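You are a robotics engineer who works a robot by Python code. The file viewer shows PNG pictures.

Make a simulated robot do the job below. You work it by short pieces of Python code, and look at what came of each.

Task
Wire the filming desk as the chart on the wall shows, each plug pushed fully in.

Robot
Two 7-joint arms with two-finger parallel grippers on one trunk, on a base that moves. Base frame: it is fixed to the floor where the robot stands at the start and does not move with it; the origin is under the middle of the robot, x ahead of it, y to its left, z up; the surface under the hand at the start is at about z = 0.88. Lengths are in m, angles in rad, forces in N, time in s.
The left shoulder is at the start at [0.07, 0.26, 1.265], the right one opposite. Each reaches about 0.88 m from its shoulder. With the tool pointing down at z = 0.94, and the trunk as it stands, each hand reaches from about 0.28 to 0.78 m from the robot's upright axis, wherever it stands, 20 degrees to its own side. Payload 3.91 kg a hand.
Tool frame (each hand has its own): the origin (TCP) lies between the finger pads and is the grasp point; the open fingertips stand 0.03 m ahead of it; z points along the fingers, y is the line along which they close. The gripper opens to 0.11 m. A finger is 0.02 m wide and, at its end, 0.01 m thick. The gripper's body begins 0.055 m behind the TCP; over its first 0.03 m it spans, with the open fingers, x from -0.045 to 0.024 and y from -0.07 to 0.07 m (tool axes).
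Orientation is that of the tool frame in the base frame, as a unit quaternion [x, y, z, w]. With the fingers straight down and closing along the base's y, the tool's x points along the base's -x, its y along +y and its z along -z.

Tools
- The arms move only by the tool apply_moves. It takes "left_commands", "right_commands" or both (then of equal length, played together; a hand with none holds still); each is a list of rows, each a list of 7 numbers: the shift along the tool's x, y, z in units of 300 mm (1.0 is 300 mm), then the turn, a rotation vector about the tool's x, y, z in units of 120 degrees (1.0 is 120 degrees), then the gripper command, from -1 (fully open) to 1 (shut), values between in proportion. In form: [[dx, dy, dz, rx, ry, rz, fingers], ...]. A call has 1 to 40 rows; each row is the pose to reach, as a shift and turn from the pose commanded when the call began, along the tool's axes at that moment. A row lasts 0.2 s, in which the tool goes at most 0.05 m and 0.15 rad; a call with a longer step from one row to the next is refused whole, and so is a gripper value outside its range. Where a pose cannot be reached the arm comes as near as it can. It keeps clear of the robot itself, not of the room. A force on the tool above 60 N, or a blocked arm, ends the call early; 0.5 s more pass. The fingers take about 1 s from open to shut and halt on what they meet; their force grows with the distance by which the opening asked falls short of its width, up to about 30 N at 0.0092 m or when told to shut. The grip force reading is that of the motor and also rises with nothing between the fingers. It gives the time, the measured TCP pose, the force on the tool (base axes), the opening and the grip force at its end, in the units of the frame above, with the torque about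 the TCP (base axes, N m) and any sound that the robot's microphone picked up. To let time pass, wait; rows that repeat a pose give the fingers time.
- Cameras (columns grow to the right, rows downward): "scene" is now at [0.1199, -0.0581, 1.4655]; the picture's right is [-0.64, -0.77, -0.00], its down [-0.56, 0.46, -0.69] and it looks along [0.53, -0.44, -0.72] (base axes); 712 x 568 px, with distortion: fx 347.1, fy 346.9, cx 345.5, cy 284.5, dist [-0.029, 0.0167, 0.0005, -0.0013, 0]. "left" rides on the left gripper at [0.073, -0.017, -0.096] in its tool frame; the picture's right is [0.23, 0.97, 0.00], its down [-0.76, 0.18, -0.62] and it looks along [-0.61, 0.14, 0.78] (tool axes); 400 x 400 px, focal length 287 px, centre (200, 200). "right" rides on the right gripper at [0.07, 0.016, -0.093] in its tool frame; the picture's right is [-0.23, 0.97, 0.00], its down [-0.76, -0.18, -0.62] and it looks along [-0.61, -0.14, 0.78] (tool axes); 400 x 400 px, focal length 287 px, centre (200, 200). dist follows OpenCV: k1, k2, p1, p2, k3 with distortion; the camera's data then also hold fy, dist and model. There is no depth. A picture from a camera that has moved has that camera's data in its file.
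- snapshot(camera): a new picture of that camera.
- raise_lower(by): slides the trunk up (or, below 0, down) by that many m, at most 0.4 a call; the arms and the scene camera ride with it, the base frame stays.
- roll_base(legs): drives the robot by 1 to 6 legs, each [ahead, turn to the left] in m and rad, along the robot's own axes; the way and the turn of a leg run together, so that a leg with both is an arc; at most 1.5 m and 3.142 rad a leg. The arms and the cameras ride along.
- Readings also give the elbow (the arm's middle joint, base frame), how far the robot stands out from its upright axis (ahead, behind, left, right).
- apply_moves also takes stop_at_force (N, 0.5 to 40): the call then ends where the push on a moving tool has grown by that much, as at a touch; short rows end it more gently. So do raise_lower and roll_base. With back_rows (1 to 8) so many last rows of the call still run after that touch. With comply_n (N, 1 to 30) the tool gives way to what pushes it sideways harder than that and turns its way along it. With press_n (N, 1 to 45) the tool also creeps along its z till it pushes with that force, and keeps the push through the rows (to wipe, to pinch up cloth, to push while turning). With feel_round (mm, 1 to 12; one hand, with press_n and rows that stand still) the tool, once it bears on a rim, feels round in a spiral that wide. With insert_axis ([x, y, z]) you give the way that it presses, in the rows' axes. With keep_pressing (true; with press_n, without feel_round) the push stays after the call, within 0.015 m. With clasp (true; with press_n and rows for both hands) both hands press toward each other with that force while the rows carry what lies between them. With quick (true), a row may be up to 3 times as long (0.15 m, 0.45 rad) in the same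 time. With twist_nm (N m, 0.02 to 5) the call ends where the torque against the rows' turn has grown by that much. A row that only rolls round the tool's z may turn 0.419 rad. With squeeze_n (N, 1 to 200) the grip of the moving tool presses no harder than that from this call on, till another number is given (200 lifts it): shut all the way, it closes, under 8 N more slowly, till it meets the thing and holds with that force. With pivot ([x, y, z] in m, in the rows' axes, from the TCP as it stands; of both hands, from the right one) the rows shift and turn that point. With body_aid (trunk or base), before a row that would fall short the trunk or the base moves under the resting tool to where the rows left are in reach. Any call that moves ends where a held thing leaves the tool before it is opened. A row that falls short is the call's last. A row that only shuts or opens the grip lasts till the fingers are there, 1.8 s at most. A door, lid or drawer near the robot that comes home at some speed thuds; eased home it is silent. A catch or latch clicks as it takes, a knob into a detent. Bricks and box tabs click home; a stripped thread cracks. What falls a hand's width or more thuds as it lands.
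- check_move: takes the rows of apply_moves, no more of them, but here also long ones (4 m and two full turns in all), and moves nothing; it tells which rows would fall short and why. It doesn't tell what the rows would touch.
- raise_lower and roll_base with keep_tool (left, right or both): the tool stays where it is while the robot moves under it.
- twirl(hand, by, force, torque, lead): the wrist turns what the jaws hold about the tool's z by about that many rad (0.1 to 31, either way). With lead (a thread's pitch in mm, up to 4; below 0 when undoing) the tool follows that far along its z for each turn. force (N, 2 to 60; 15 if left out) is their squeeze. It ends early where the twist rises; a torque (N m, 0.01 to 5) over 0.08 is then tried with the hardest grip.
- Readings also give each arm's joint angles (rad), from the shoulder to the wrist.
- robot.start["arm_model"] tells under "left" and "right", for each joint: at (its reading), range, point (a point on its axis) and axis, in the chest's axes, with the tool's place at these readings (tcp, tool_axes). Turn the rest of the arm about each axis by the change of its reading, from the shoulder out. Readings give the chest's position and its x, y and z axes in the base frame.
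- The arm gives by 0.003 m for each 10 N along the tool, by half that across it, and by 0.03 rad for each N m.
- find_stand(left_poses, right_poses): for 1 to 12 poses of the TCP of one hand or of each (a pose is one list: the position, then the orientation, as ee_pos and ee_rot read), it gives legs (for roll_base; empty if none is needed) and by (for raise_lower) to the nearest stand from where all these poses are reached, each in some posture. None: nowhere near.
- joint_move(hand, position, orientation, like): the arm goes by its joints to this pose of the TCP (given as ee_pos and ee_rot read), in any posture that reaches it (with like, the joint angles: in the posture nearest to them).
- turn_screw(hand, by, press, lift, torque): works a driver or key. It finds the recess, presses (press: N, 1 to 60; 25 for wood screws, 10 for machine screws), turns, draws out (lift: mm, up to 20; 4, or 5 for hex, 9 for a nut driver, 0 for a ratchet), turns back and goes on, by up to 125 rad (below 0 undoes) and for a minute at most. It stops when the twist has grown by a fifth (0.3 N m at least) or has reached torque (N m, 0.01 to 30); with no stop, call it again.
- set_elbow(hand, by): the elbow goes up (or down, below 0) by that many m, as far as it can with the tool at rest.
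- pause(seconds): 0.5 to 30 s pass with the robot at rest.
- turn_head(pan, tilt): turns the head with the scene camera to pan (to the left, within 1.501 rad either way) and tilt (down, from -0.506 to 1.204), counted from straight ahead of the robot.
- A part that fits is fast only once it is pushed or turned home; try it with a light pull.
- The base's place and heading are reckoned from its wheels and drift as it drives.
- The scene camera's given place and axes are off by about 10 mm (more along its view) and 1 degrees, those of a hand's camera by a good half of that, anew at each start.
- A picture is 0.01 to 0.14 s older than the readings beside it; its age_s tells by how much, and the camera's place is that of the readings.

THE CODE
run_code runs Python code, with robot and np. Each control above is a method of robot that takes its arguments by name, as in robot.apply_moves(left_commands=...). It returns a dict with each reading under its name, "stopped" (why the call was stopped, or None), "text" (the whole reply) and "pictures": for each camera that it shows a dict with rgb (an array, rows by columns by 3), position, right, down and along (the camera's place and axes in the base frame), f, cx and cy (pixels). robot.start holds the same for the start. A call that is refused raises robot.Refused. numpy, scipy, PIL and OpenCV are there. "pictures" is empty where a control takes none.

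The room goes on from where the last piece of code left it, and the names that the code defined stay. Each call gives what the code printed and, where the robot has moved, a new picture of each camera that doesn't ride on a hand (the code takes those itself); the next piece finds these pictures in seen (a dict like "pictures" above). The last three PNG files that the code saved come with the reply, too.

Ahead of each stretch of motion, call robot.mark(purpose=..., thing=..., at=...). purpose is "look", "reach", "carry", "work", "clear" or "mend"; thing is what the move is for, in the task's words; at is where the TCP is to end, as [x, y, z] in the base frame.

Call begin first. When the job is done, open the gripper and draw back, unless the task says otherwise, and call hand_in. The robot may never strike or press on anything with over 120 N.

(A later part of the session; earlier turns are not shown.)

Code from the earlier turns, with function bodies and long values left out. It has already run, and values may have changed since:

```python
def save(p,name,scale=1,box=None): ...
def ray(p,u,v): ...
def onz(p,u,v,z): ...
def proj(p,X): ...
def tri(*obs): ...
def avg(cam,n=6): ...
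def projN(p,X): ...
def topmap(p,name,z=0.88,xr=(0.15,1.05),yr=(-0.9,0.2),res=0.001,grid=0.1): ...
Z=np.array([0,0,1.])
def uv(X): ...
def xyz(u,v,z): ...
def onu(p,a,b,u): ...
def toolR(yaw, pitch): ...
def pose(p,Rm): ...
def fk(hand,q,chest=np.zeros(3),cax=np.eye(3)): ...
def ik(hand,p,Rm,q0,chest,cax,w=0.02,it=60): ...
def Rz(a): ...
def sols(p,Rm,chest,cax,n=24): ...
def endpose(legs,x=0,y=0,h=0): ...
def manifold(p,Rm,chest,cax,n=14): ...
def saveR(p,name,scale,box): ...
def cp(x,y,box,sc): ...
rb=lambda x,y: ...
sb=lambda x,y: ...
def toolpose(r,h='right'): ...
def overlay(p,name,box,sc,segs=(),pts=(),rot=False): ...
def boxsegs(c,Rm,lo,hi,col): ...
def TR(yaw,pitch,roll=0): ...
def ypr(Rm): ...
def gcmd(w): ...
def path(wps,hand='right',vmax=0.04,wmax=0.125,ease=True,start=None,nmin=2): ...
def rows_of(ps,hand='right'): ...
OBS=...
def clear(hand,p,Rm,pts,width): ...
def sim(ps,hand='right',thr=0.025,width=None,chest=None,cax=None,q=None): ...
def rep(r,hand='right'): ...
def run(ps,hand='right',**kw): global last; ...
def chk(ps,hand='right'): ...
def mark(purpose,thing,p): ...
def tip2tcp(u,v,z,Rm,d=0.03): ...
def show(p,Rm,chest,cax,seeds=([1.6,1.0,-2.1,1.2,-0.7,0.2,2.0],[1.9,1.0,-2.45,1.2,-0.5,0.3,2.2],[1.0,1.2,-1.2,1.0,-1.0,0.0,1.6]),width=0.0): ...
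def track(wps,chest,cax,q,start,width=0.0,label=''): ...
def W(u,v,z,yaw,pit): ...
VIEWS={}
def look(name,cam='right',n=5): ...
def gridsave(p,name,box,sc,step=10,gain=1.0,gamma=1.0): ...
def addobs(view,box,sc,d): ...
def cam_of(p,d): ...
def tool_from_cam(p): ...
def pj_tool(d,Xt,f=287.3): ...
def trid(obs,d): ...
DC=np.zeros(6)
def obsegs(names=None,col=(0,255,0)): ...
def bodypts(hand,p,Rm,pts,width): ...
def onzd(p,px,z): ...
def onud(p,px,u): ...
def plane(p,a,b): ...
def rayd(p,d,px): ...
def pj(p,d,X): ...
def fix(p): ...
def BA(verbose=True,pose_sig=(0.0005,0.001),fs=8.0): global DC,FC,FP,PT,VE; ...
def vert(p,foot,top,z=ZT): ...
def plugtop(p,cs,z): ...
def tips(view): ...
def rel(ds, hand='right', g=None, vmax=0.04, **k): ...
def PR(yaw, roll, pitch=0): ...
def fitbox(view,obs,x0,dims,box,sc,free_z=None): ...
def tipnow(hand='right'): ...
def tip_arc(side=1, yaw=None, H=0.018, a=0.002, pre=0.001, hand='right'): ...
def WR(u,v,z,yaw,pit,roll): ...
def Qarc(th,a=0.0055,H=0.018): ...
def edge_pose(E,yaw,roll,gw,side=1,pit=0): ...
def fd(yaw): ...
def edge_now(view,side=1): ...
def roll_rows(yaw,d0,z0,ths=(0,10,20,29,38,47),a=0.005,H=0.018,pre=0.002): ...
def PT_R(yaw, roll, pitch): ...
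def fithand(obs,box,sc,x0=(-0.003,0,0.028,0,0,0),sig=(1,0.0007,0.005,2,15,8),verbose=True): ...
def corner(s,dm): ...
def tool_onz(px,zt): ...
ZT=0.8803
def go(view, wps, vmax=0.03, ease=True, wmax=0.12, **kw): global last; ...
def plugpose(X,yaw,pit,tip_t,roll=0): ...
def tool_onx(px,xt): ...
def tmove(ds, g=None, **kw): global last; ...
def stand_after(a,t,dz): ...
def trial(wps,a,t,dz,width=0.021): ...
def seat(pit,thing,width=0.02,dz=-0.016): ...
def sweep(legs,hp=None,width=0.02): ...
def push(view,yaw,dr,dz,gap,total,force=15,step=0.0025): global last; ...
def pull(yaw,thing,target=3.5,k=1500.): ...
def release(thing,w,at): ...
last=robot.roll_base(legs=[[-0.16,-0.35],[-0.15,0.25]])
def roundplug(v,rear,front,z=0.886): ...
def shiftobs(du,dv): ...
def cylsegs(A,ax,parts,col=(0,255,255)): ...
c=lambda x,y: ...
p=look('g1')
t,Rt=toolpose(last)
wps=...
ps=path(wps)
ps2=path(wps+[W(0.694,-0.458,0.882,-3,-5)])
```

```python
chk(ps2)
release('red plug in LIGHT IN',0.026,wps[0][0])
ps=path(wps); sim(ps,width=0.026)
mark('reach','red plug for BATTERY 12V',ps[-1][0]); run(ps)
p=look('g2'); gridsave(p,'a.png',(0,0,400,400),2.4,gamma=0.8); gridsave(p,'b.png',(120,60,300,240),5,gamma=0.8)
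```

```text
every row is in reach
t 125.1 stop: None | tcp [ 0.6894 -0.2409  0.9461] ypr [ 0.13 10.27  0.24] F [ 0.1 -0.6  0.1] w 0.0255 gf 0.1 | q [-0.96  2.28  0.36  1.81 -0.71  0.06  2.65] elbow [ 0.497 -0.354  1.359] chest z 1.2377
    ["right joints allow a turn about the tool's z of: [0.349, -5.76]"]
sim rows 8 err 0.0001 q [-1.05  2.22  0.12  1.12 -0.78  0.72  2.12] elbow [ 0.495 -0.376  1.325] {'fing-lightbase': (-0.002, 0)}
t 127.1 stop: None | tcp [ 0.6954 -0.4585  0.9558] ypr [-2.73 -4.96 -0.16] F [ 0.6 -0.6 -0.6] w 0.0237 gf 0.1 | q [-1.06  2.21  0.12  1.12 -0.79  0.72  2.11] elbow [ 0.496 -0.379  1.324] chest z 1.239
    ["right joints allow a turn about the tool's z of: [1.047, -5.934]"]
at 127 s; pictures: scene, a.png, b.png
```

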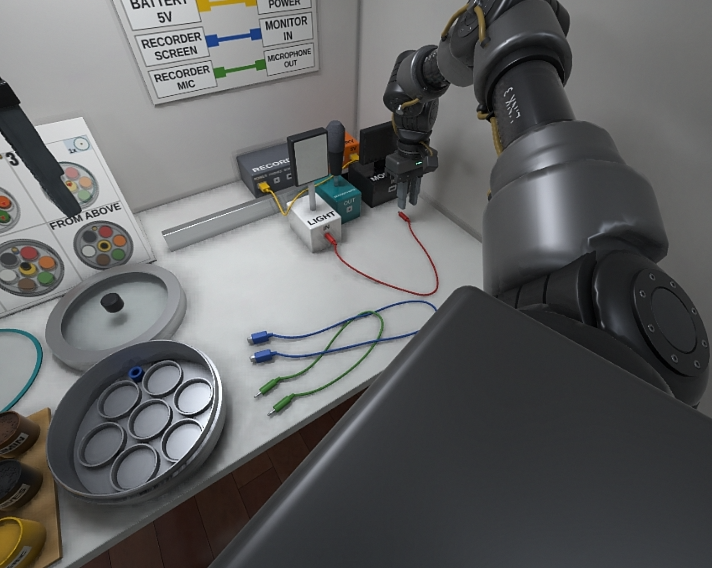

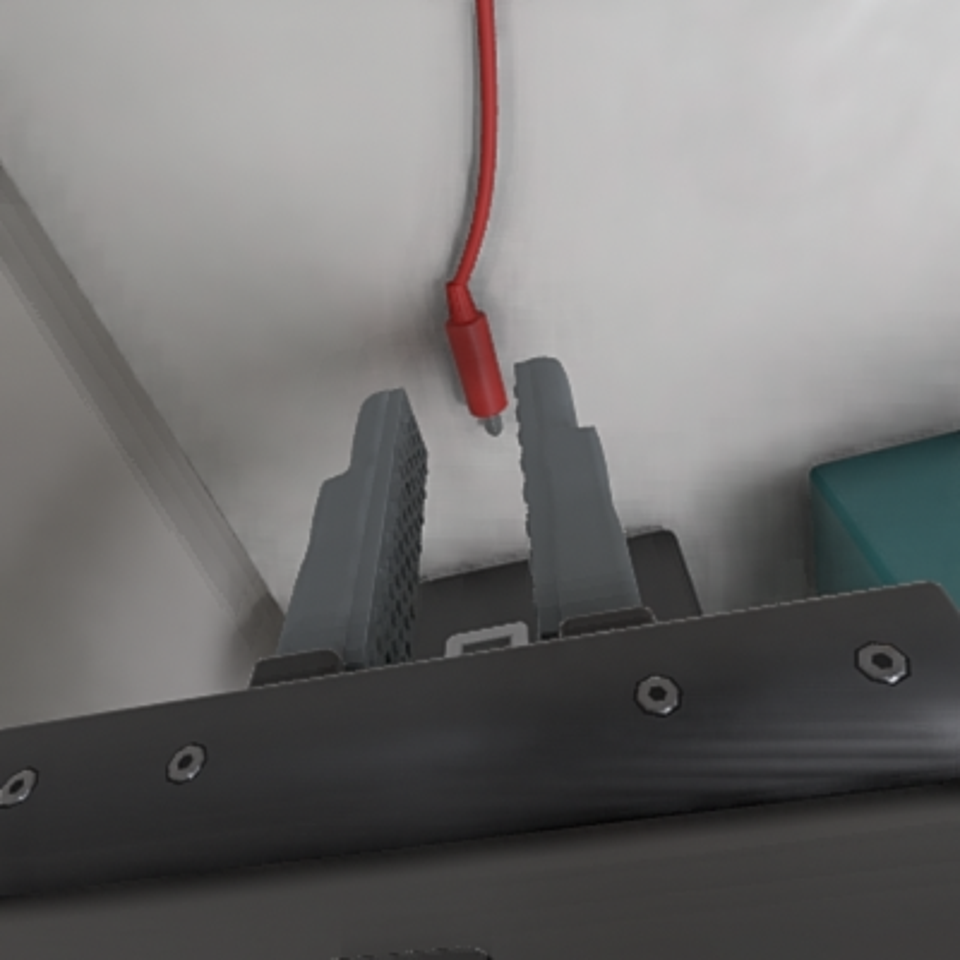

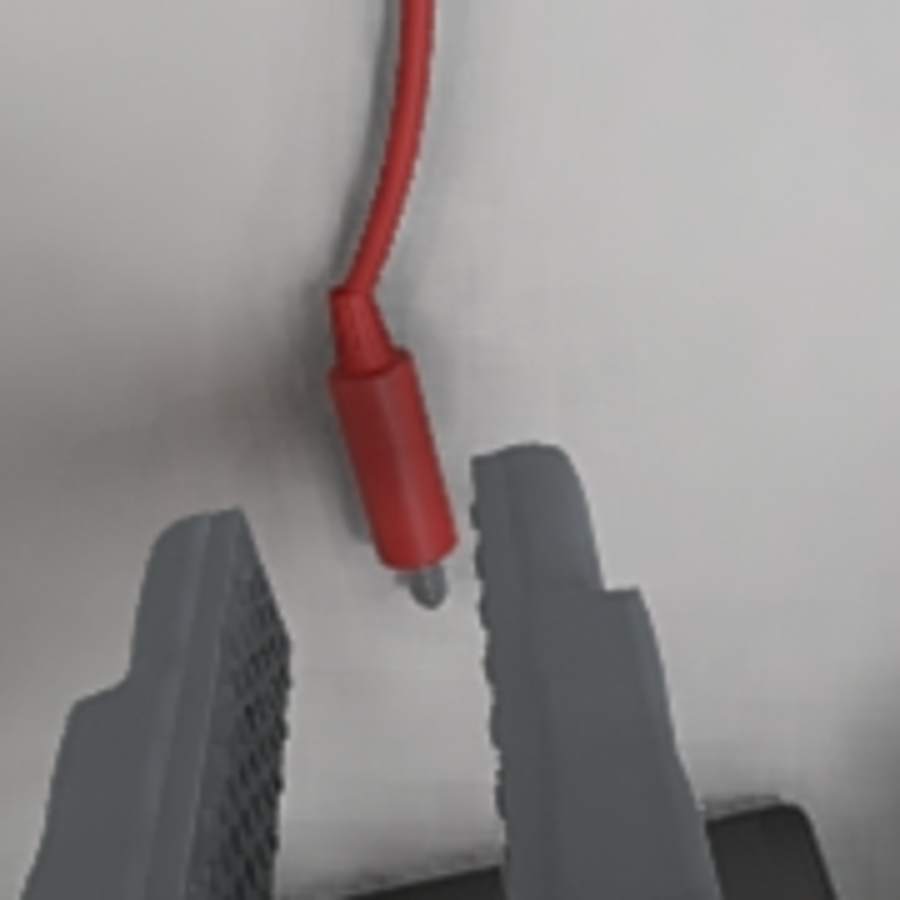

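```python
px=lambda x,y,box=(120,60),sc=5: (box[0]+x/sc,box[1]+y/sc)
a,b,yw=roundplug(VIEWS['g2'],px(371,365),px(419,550))
print(uv(onzd(VIEWS['g2'],px(432,608),0.886)), tips('g2'))
# monitor foot & mic foot
for q in [(422,582),(668,530),(810,468),(958,430)]: print(uv(onzd(VIEWS['g2'],(q[0]/2.4,q[1]/2.4),ZT)))
print(uv(onzd(VIEWS['g2'],(488/2.4,640/2.4),0.919)))
```

```text
rear [ 0.6854 -0.4583  0.886 ] front [ 0.7131 -0.4597  0.886 ] len 0.0278 yaw -2.9
[ 0.7227 -0.4604  0.886 ] [ 0.6927 -0.4585  0.9246]
[ 0.7775 -0.503   0.8803]
[ 0.7775 -0.4149  0.8803]
[ 0.7645 -0.3684  0.8803]
[ 0.7624 -0.325   0.8803]
[ 0.7724 -0.4767  0.919 ]
at 127 s; pictures: none, as the robot has not moved
```

```python
f,d=fd(yw); G=xyz(*b)-0.0172*f; g=uv(G); print(g)
mark('reach','red plug for BATTERY 12V',W(g[0],g[1],0.8822,yw,-5)[0])
go('g2',[W(g[0],g[1],0.90,yw,-5),W(g[0],g[1],0.8822,yw,-5)],vmax=0.02)
p=look('g3'); print(tips('g3')); gridsave(p,'a.png',(120,100,300,280),5,gamma=0.8)
```

```text
[ 0.696  -0.4588  0.886 ]
t 128.3 stop: None | tcp [ 0.6947 -0.4604  0.9115] ypr [-3.08 -4.88  0.07] F [0.3 0.3 0.7] w 0.0237 gf 0.0 | q [-1.17  2.24  0.04  1.1  -0.55  0.73  2.26] elbow [ 0.51  -0.37   1.303] chest z 1.2391
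    ["right joints allow a turn about the tool's z of: [0.698, -5.585]"]
[ 0.6922 -0.459   0.8813]
at 128 s; pictures: scene, a.png
```

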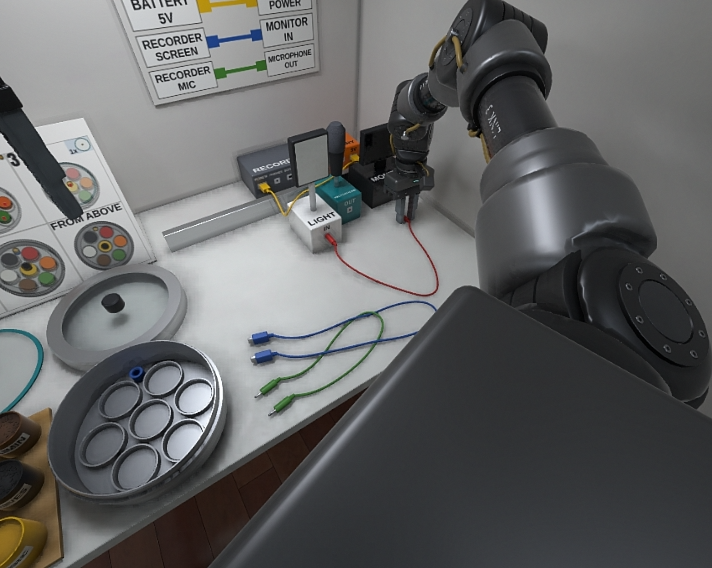

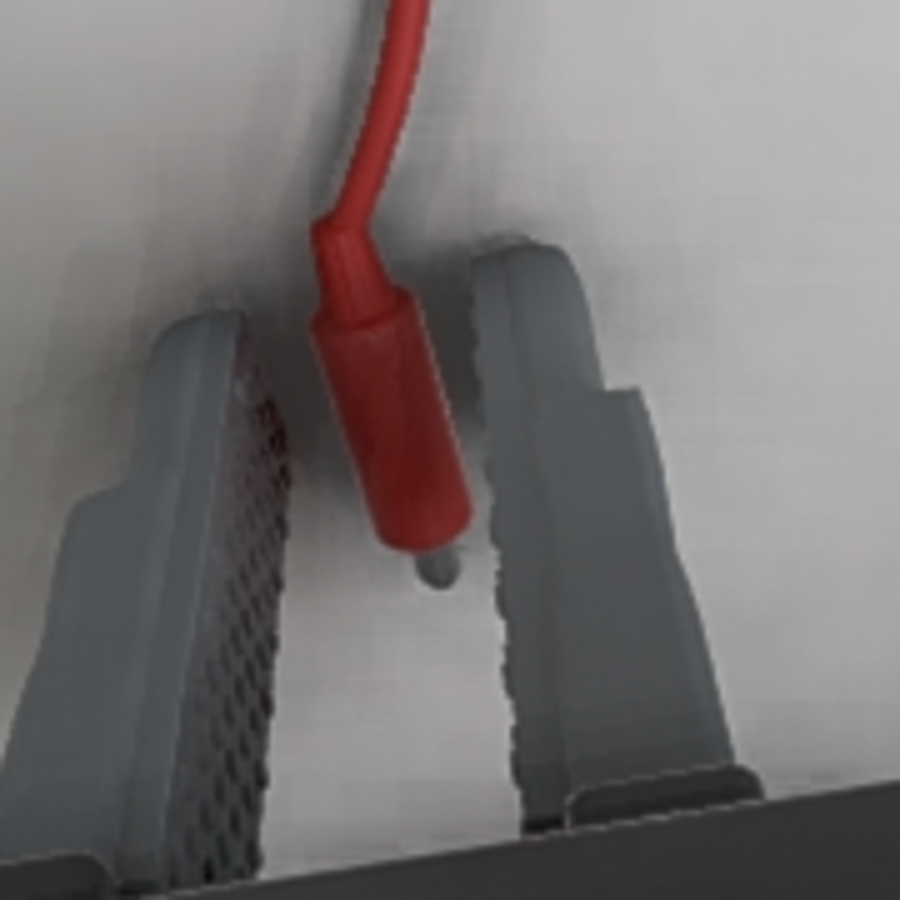

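```python
a,b,yw=roundplug(VIEWS['g3'],px(363,311,(120,100)),px(424,525,(120,100)))
print(uv(onzd(VIEWS['g3'],px(440,588,(120,100)),0.886)), tips('g3'))
f,d=fd(yw); G=xyz(*b)-0.0175*f; g=uv(G); print(g)
t,Rt=tool_from_cam(VIEWS['g3']); dd=xyz(g[0],g[1],0.882)-(t+0.03*Rt[:,2]); print(uv(dd)); chk(rel([tuple(uv(dd))]))
print(last['text'])
```

```text
rear [ 0.6842 -0.458   0.886 ] front [ 0.7123 -0.4596  0.886 ] len 0.0281 yaw -3.1
[ 0.7216 -0.4603  0.886 ] [ 0.6922 -0.459   0.8813]
[ 0.6948 -0.4586  0.886 ]
[0.0026 0.0004 0.0007]
every row is in reach
clock: 128.3
left_ee_pos: [0.4763, 0.0497, 1.3087]
left_ee_rot: [-0.013, 1.0, 0.0, 0.0]
left_contact_force: [0.5, 0.1, -0.1]
left_torque: [-0.05, 0.01, 0.0]
left_width: 0.1098
left_finger_force: 0.1
left_joint angles: [2.697, -0.061, -1.955, 1.649, -0.932, 1.08, -2.857]
left_elbow: [0.3273, 0.2804, 1.5719]
right_ee_pos: [0.5595, -0.6177, 0.9115]
right_ee_rot: [0.151, 0.988, 0.007, -0.042]
right_contact_force: [0.4, 0.2, 0.7]
right_torque: [0.02, -0.02, -0.01]
right_width: 0.0237
right_finger_force: 0.0
right_joint angles: [-1.169, 2.239, 0.045, 1.103, -0.545, 0.733, 2.264]
right_elbow: [0.4028, -0.4849, 1.3033]
right joints allow a turn about the tool's z of: [0.698, -5.585]
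trunk travel left (down, up): [-0.748, 0.192]
robot x, y, heading: [0.0906, 0.0652, 0.025]
stands out: [0.522, 0.284, 0.323, 0.759]
chest position: [0.0893, 0.0665, 1.2391]
chest axes: [[0.9997, 0.0236, -0.0003], [-0.0236, 0.9997, -0.0005], [0.0002, 0.0005, 1.0]]
head pan, tilt: [-0.848, 0.848]
at 128 s; pictures: scene
```

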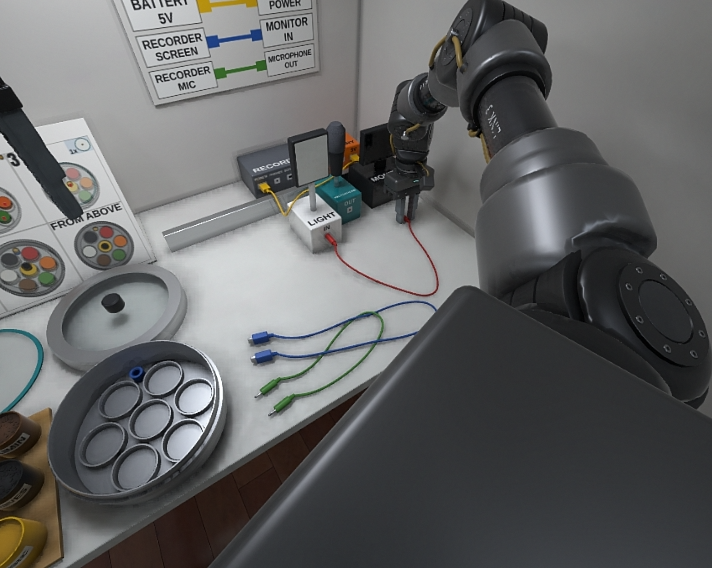

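```python
s=Rt.T@dd
mark('reach','red plug for BATTERY 12V',t+dd)
tmove([(*s,gcmd(0.02)),(*s,1.0),(*s,1.0),(*s,1.0)],squeeze_n=200)
p=look('g4'); print(tips('g4')); gridsave(p,'a.png',(120,100,300,280),5,gamma=0.7)
```

```text
t 129.4 stop: None | tcp [ 0.6973 -0.4592  0.9109] ypr [-3.1  -4.82  0.42] F [ 0.4 -0.3  0.3] w 0.0106 gf 29.5 | q [-1.16  2.26  0.    1.11 -0.48  0.75  2.31] elbow [ 0.508 -0.366  1.306] chest z 1.2383
    ['left_mean force: [0.42, -0.18, -0.06]', 'right_mean force: [0.31, -0.23, -0.12]', "right joints allow a turn about the tool's z of: [0.698, -5.585]"]
[ 0.6955 -0.458   0.8817]
at 129 s; pictures: scene, a.png
```

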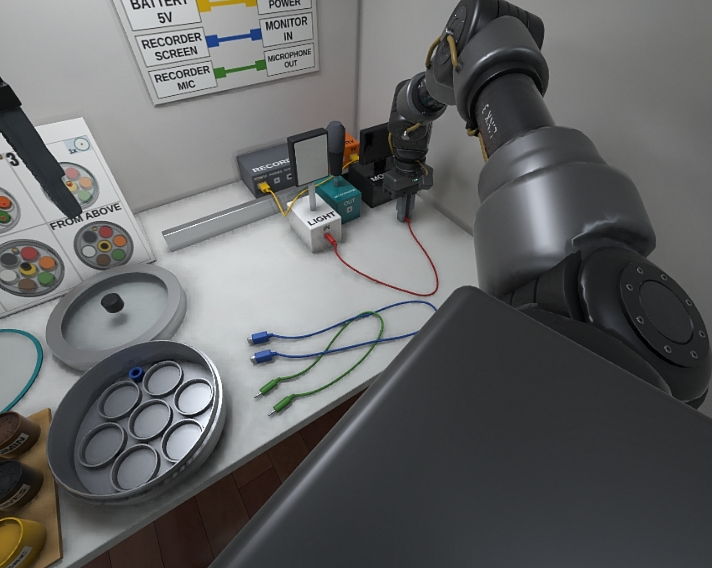

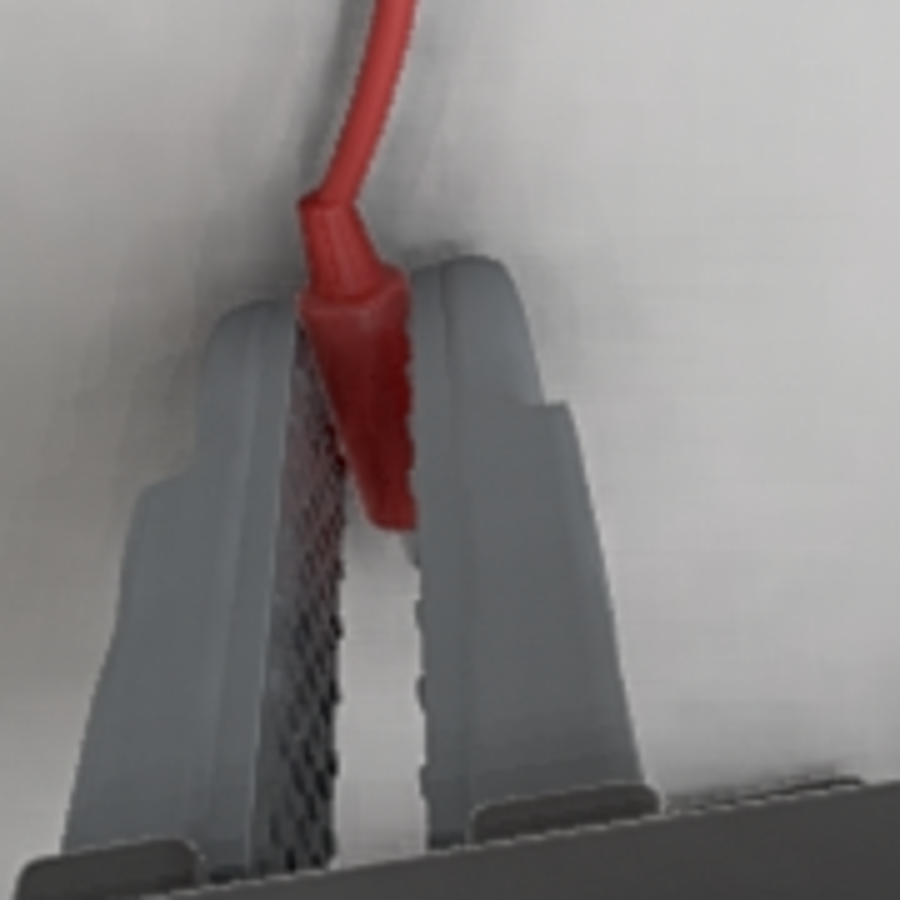

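```python
p=VIEWS['g4']; t,Rt=tool_from_cam(p); yw,PIT,_=ypr(Rt); f,d=fd(yw)
rear=onzd(p,px(356,289,(120,100)),0.886); TIP=Rt.T@(rear+0.0365*f-t); print(uv(rear),TIP,PIT)
def track(legs,hp):
    c=np.array(last['chest position']); A=np.array(last['chest axes']).T; h=np.arctan2(A[1,0],A[0,0]); p,Rm=hp; x,y,hh=c[0],c[1],h; out=[]
    for a,t_ in legs:
        for s in (0.33,0.66,1):
            x2,y2,h2=endpose([(a*s,t_*s)],x,y,hh); T=Rz(h2-h); out.append(np.round(uv(np.array([x2,y2,c[2]])+T@(p+0.03*Rm[:,2]-c))[:2],3).tolist())
        x,y,hh=x2,y2,h2
    print(out)
for legs,h0 in [([[0.31,0]],(0.66,-0.44)),([[0.31,-0.05]],(0.67,-0.42)),([[0.12,-0.12],[0.19,0.14]],(0.66,-0.40)),([[0.10,-0.15],[0.21,0.2]],(0.64,-0.42))]:
    hp=W(h0[0],h0[1],1.13,-4,-5); print(legs); track(legs,hp)
    c2,A2,q2,st=sweep(legs,hp,width=0.011)
    ps=path([W(0.945,-0.405,1.0,-4.6,-5),W(0.945,-0.407,0.915,-4.6,-5),W(0.965,-0.409,0.915,-4.6,-5)],start=st); sim(ps,width=0.011,chest=c2,cax=A2,q=q2,thr=0.03)
```

```text
[ 0.6851 -0.4571  0.886 ] [-0.0256  0.0004  0.0235] -4.88
[[0.31, 0]]
[[0.759, -0.412], [0.857, -0.385], [0.959, -0.356]]
axis [0.369 0.169 1.238] head 15.7 tips [ 0.959 -0.356  1.13 ] [-4. -5.  0.] {'fing-mic': 0.031}
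sim rows 8 err 0.0001 q [-0.99  2.2  -0.11  1.17 -0.56  0.75  2.23] elbow [ 0.783 -0.304  1.333] {'cam-mic': (0.023, 5), 'cam-screen': (0.022, 6), 'fing-rail': (0.029, 5), 'fing-bat': (-0.008, 7)}
[[0.31, -0.05]]
[[0.76, -0.403], [0.851, -0.388], [0.944, -0.373]]
axis [0.371 0.161 1.238] head 12.8 tips [ 0.944 -0.373  1.13 ] [-6.86 -5.    0.  ] {'fing-mic': 0.03}
sim rows 7 err 0.0001 q [-1.04  2.27 -0.05  1.18 -0.55  0.75  2.26] elbow [ 0.78  -0.31   1.334] {'cam-mic': (0.023, 4), 'cam-screen': (0.021, 5), 'fing-rail': (0.028, 5), 'fing-bat': (-0.008, 6)}
[[0.12, -0.12], [0.19, 0.14]]
[[0.679, -0.413], [0.697, -0.427], [0.715, -0.442], [0.802, -0.406], [0.886, -0.366], [0.972, -0.321]]
axis [0.373 0.152 1.238] head 16.8 tips [ 0.972 -0.321  1.13 ] [-2.85 -5.    0.  ] {'fing-mic': 0.028}
sim rows 8 err 0.0001 q [-0.92  2.18 -0.13  1.26 -0.59  0.69  2.24] elbow [ 0.786 -0.321  1.342] {'cam-mic': (0.023, 5), 'cam-screen': (0.021, 6), 'fing-rail': (0.029, 6), 'fing-bat': (-0.008, 7)}
[[0.1, -0.15], [0.21, 0.2]]
[[0.646, -0.439], [0.652, -0.459], [0.656, -0.48], [0.762, -0.436], [0.865, -0.384], [0.967, -0.325]]
axis [0.373 0.151 1.238] head 18.5 tips [ 0.967 -0.325  1.13 ] [-1.14 -5.    0.  ] {'wrist-sidewall': 0.042, 'body-sidewall': 0.039, 'fing-mic': 0.034}
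sim rows 8 err 0.0001 q [-0.87  2.14 -0.17  1.28 -0.61  0.67  2.22] elbow [ 0.787 -0.323  1.344] {'cam-mic': (0.023, 5), 'cam-screen': (0.021, 6), 'fing-rail': (0.029, 6), 'fing-bat': (-0.008, 7)}
at 129 s; pictures: none, as the robot has not moved
```

```python
ps=path([W(0.69,-0.454,0.93,-3,-5),W(0.676,-0.436,1.03,-3,-5),W(0.668,-0.427,1.13,-3,-5)],vmax=0.045); sim(ps,width=0.011)
mark('carry','red plug to BATTERY 12V',ps[-1][0]); run(ps)
legs=[[0.31,-0.03]]; track(legs,toolpose(last)); c2,A2,q2,st=sweep(legs,width=0.011)
p=look('g5'); gridsave(p,'a.png',(0,0,400,400),2.4,gamma=0.8)
```

```text
sim rows 7 err 0.0001 q [-0.54  2.48 -0.28  1.33 -0.79  1.    2.18] elbow [ 0.442 -0.328  1.475] {}
t 131.2 stop: None | tcp [ 0.6729 -0.4237  1.1606] ypr [-3.08 -5.09 -0.08] F [-0.5 -0.1 -0.5] w 0.0106 gf 29.6 | q [-0.55  2.49 -0.28  1.32 -0.79  1.01  2.18] elbow [ 0.442 -0.325  1.474] chest z 1.2379
    ["right joints allow a turn about the tool's z of: [1.222, -5.236]"]
[[0.764, -0.402], [0.858, -0.382], [0.954, -0.362]]
axis [0.369 0.165 1.238] head 13.9 tips [ 0.954 -0.362  1.131] [-4.79 -5.09 -0.08] {'fing-mic': 0.028}
at 133 s; pictures: scene, a.png
```

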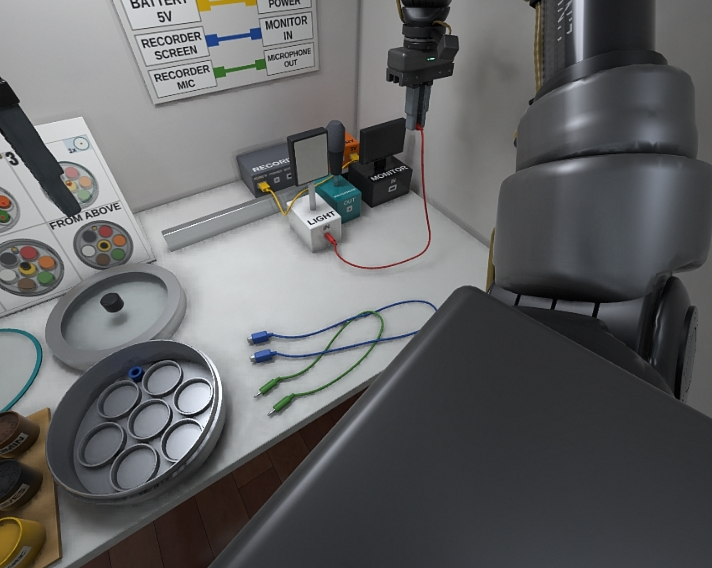

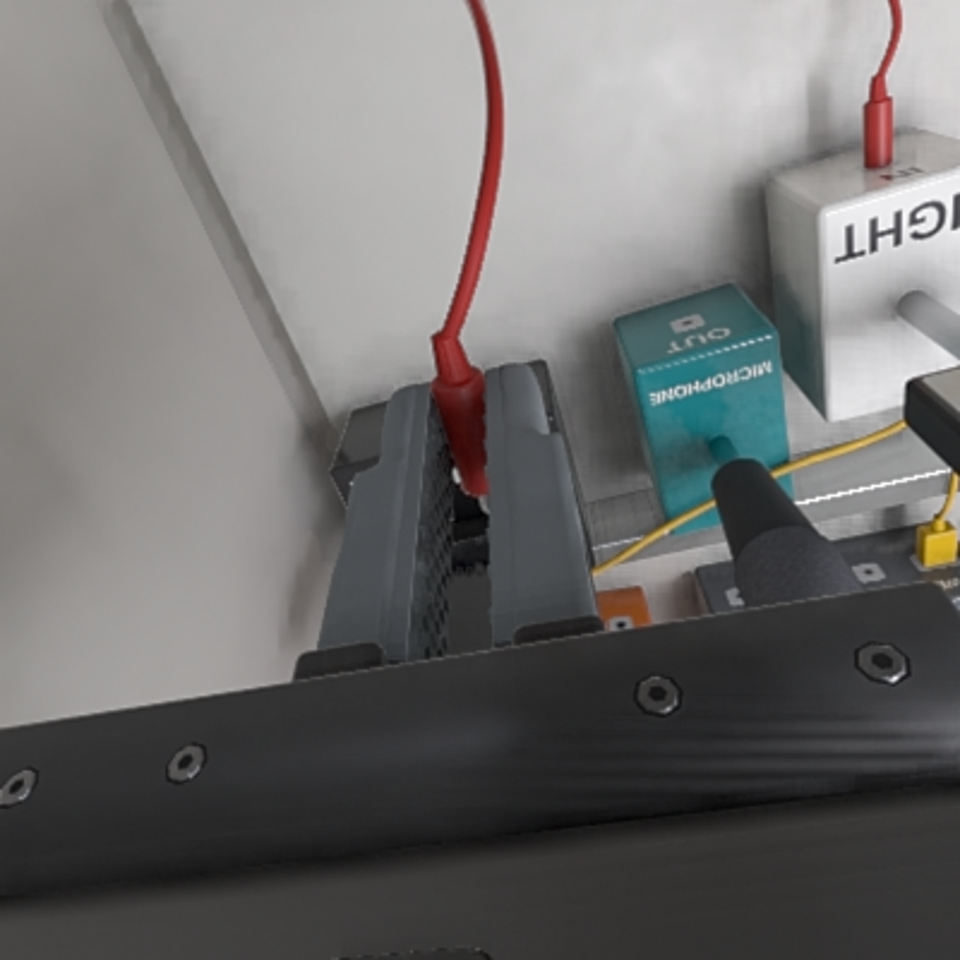

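```python
legs=[[0.31,-0.045]]; track(legs,toolpose(last)); c2,A2,q2,st=sweep(legs,width=0.011)
mark('carry','red plug to BATTERY 12V',st[0])
last=robot.roll_base(legs=legs); rep(last); print(uv(np.array(last['chest position'])))
p=look('g6'); print(tips('g6')); gridsave(p,'a.png',(0,0,400,400),2.4,gamma=0.8)
```

```text
[[0.761, -0.406], [0.853, -0.389], [0.947, -0.373]]
axis [0.369 0.162 1.238] head 13.1 tips [ 0.947 -0.373  1.131] [-5.65 -5.09 -0.08] {'fing-mic': 0.033}
t 135.4 stop: None | tcp [ 0.9521 -0.3702  1.1627] ypr [-5.52 -5.31 -0.23] F [-0.   0.1 -0.6] w 0.0106 gf 29.9 | q [-0.55  2.49 -0.28  1.32 -0.79  1.01  2.18] elbow [ 0.725 -0.262  1.476] chest z 1.238
[0.3713 0.1638 1.238 ]
[ 0.9497 -0.3694  1.1312]
at 135 s; pictures: scene, a.png
```

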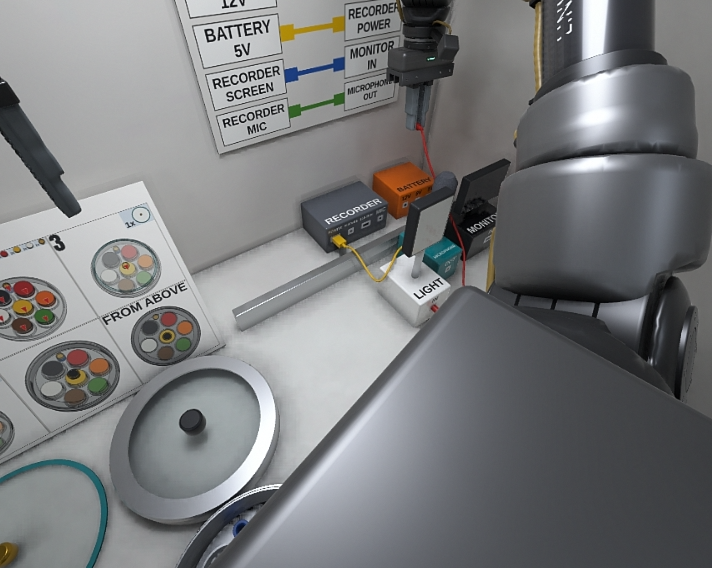

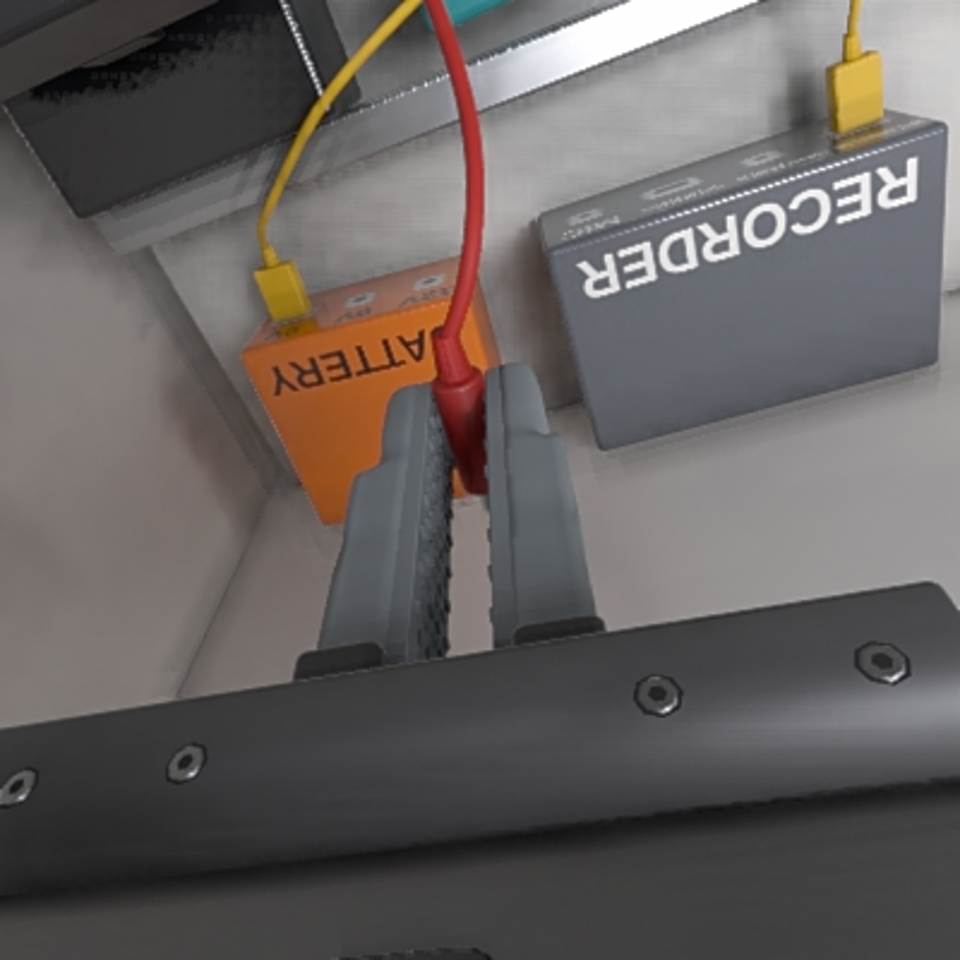

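```python
p=VIEWS['g6']; gridsave(p,'a.png',(90,90,230,160),7,gamma=0.9); gridsave(p,'b.png',(210,30,400,130),5,gamma=0.7)
for n,q,z in [('12V',(430,282),0.919),('9V',(359,300),0.919),('MIC',(586,216),0.919),('SCREEN',(672,188),0.919),('PH',(762,159),0.919),('batTL',(499,288),0.953),('batTR',(243,349),0.953),('recTR',(551,255),0.953),('recTL',(946,124),0.953),('monback',(78,217),0.953),('monbackL',(330,112),0.953)]:
    print(n,uv(onzd(p,(q[0]/2.4,q[1]/2.4),z)))
```

```text
12V [ 0.9777 -0.4071  0.919 ]
9V [ 0.9745 -0.4459  0.919 ]
MIC [ 0.972  -0.3228  0.919 ]
SCREEN [ 0.9728 -0.2808  0.919 ]
PH [ 0.9738 -0.2389  0.919 ]
batTL [ 0.9814 -0.371   0.953 ]
batTR [ 0.9695 -0.5009  0.953 ]
recTR [ 0.9745 -0.3438  0.953 ]
recTL [ 0.9758 -0.1763  0.953 ]
monback [ 0.89   -0.5389  0.953 ]
monbackL [ 0.8892 -0.4137  0.953 ]
at 135 s; pictures: a.png, b.png
```

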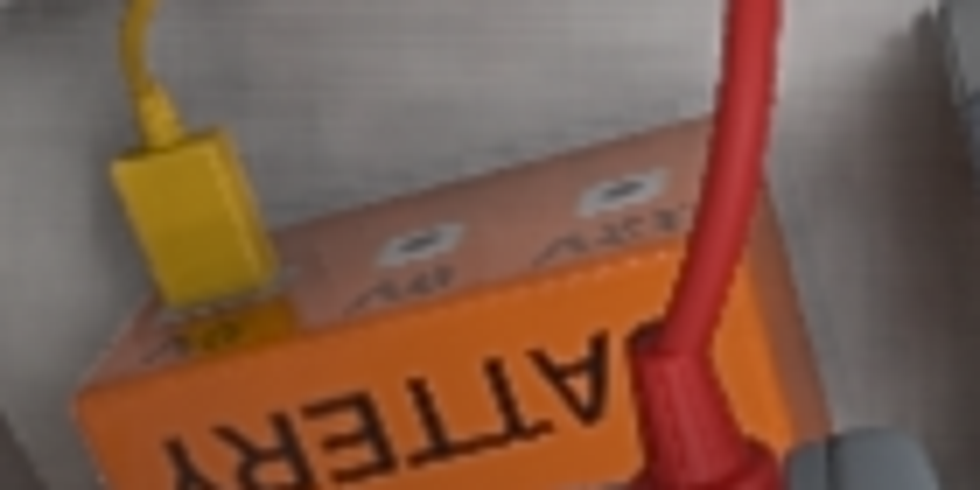

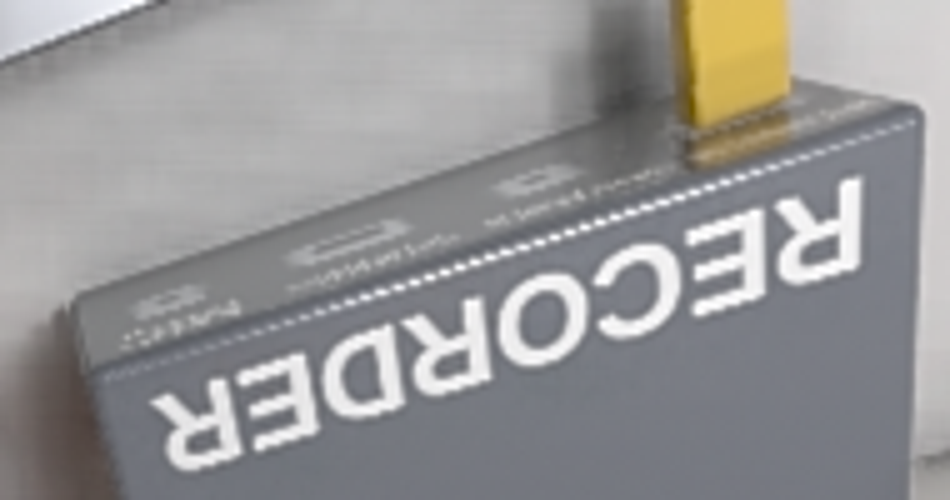

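```python
S=xyz(0.9775,-0.4071,0.919); YW=-4.8; f,d=fd(YW)
wps=[plugpose(S-0.007*f+Z*0.13-0.012*d,YW,PIT,TIP),plugpose(S-0.007*f+Z*0.05,YW,PIT,TIP),plugpose(S-0.006*f,YW,PIT,TIP)]
ps=path(wps,vmax=0.035); sim(ps,width=0.011,thr=0.03)
mark('carry','red plug to BATTERY 12V',ps[-1][0]); go('g6',wps,vmax=0.035)
p=look('g7'); t,Rt=tool_from_cam(p); print(uv(t+Rt@TIP),ypr(Rt)); gridsave(p,'a.png',(0,0,400,400),2.4,gamma=0.8); gridsave(p,'b.png',(70,120,310,290),4,gamma=0.7)
```

```text
sim rows 8 err 0.0000 q [-0.95  2.23 -0.09  1.29 -0.57  0.68  2.26] elbow [ 0.768 -0.318  1.346] {'cam-mic': (0.022, 5), 'cam-screen': (0.019, 7), 'fing-rail': (0.024, 6), 'fing-bat': (0.008, 7)}
t 137.4 stop: None | tcp [ 0.9487 -0.4044  0.9467] ypr [-5.07 -4.92  0.21] F [-0.2 -0.3  0.4] w 0.0106 gf 29.9 | q [-0.96  2.22 -0.06  1.28 -0.6   0.68  2.24] elbow [ 0.765 -0.322  1.343] chest z 1.237
    ["right joints allow a turn about the tool's z of: [1.047, -5.934]"]
[ 0.9718 -0.4055  0.9211] [-5.05 -4.79  0.17]
at 137 s; pictures: scene, a.png, b.png
```

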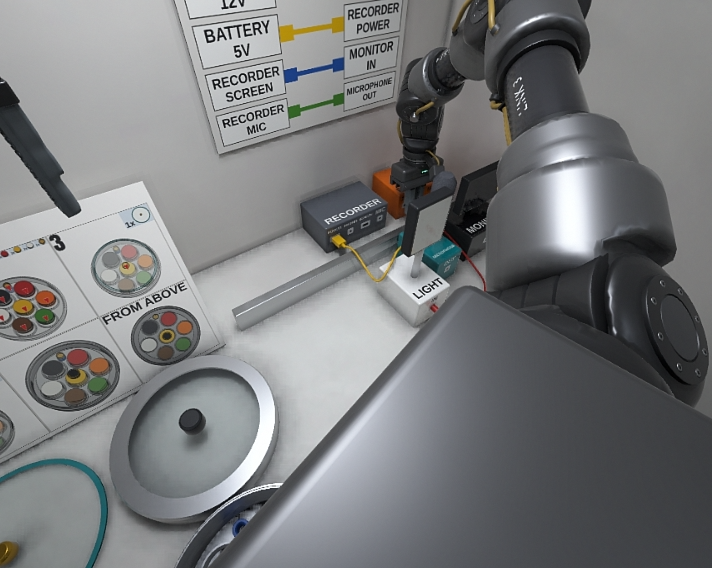

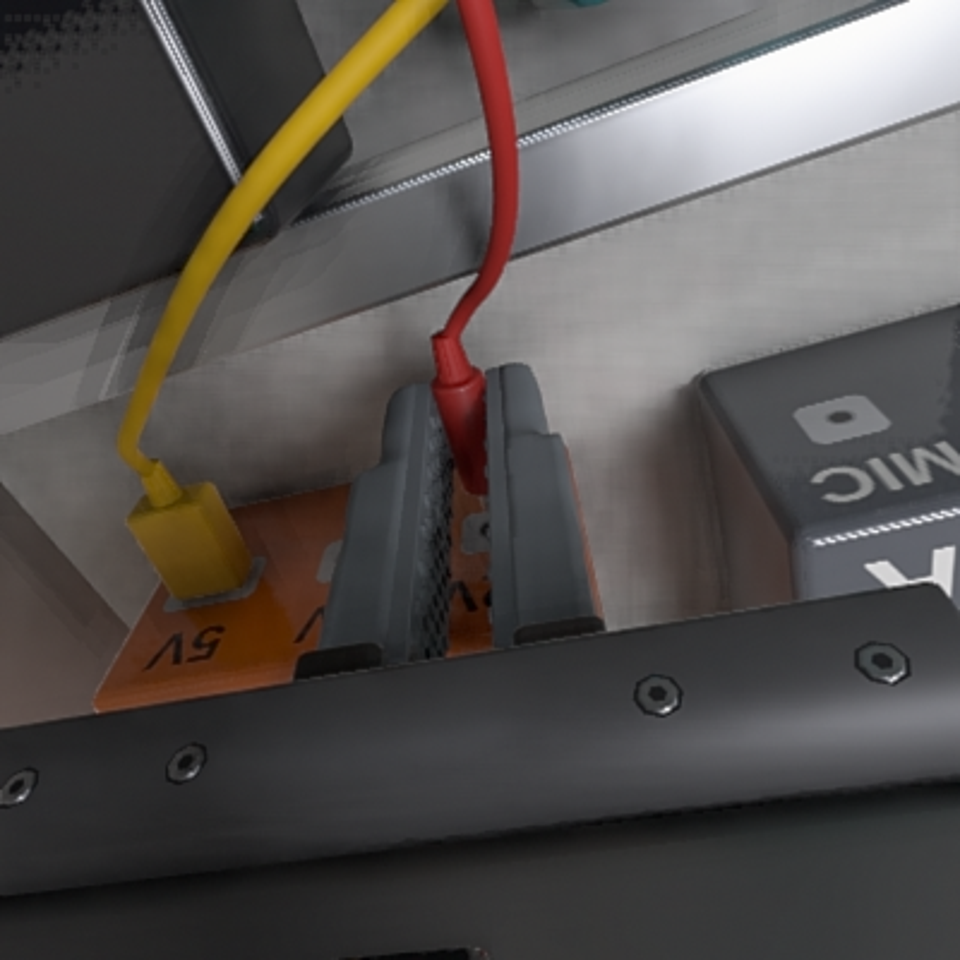

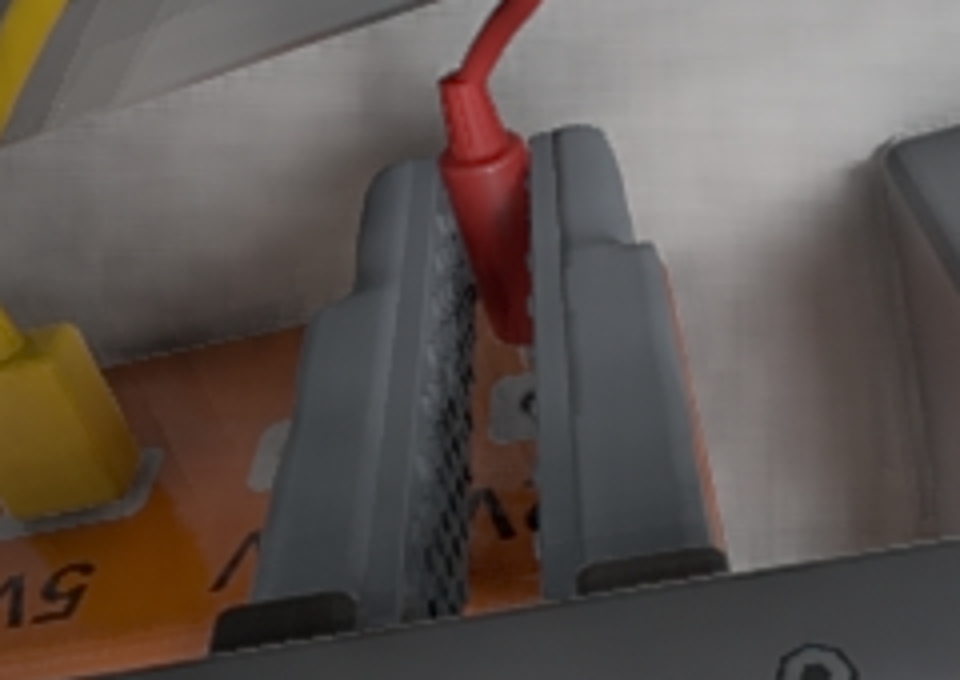

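```python
p=VIEWS['g7']; gridsave(p,'a.png',(175,185,225,245),16,gamma=0.6); gridsave(p,'b.png',(320,150,380,200),14,gamma=0.8)
print(pj(p,DC,S), pj(p,DC,t+Rt@TIP))
```

```text
[207.2687 218.4644] [206.9117 212.7043]
at 137 s; pictures: a.png, b.png
```

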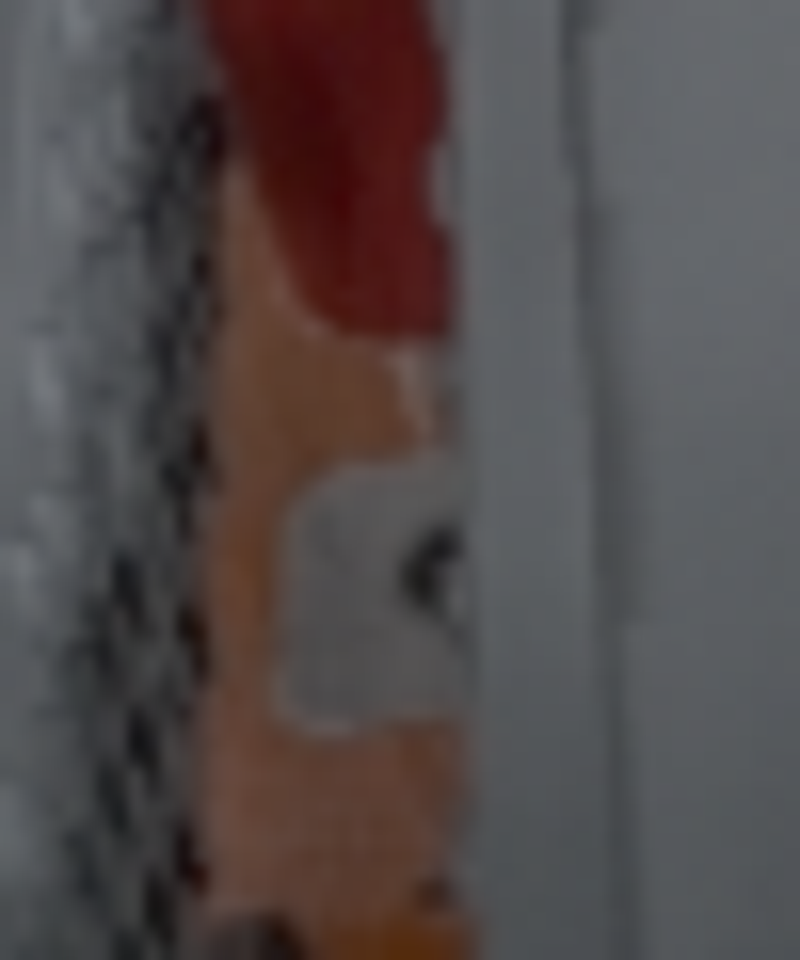

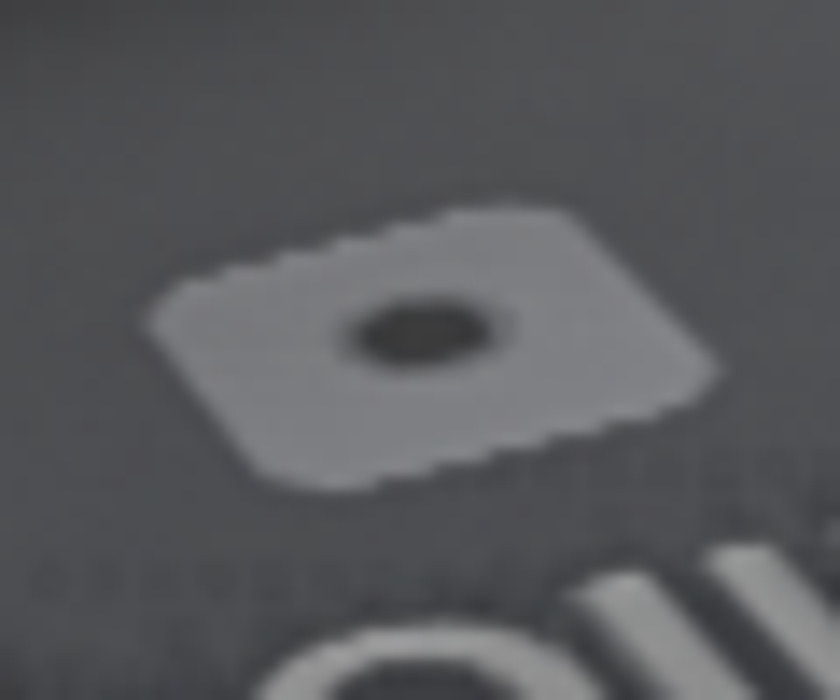

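```python
q=(205.8,220.3)
print('z',uv(onzd(p,q,0.919)),'tri',uv(trid([(p,q),(VIEWS['g6'],(90+622/7,90+190/7))],DC)))
print('MIC',uv(onzd(p,(320+428/14,150+342/14),0.919)),uv(trid([(p,(320+428/14,150+342/14)),(VIEWS['g6'],(210+168/5,30+301/5))],DC)))
for q2 in [(70+105/4,120+368/4),(70+300/4,120+325/4)]: print('foot',uv(onzd(p,q2,ZT)))
S=onzd(p,q,0.919); T=t+Rt@TIP; e=S-T; print('gap',e@f,'right',e@d,'up',e[2])
```

```text
z [ 0.9786 -0.4084  0.919 ] tri [ 0.9763 -0.4072  0.922 ]
MIC [ 0.9734 -0.3238  0.919 ] [ 0.9719 -0.324   0.9206]
foot [ 0.9734 -0.4944  0.8803]
foot [ 0.9762 -0.4548  0.8803]
gap 0.006957408834951284 right 0.0022873490477228315 up -0.0020526004320491342
at 137 s; pictures: none, as the robot has not moved
```

```python
mark('work','red plug into BATTERY 12V',t+e+f*0.009)
push('g7',-4.8,0.0022,-0.0019,0.0068,0.025,force=15)
p=look('g8'); t,Rt=tool_from_cam(p); e=S-(t+Rt@TIP); print('gap',e@f,'right',e@d,'up',e[2]); gridsave(p,'a.png',(70,120,310,290),4,gamma=0.7)
```

```text
t 139.8 stop: stopped in row 9 (right hand): the force on the tool changed by as much as was asked; the commanded pose now lies on the row's line, as far along as the tool got | tcp [ 0.9625 -0.4091  0.945 ] ypr [-4.75 -5.33  0.62] F [-4.3  2.2  1.7] w 0.0106 gf 30.0 | q [-1.03  2.25 -0.04  1.17 -0.59  0.76  2.23] elbow [ 0.777 -0.311  1.331] chest z 1.237
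    ["right joints allow a turn about the tool's z of: [1.047, -5.934]", 'heard: snap', "stopped in row 9 (right hand): the force on the tool changed by as much as was asked; the commanded pose now lies on the row's line, as far along as the tool got"]
gap -0.007732680781030699 right -0.00013626928282795014 up 0.0006095503987924022
at 140 s; pictures: scene, a.png
```

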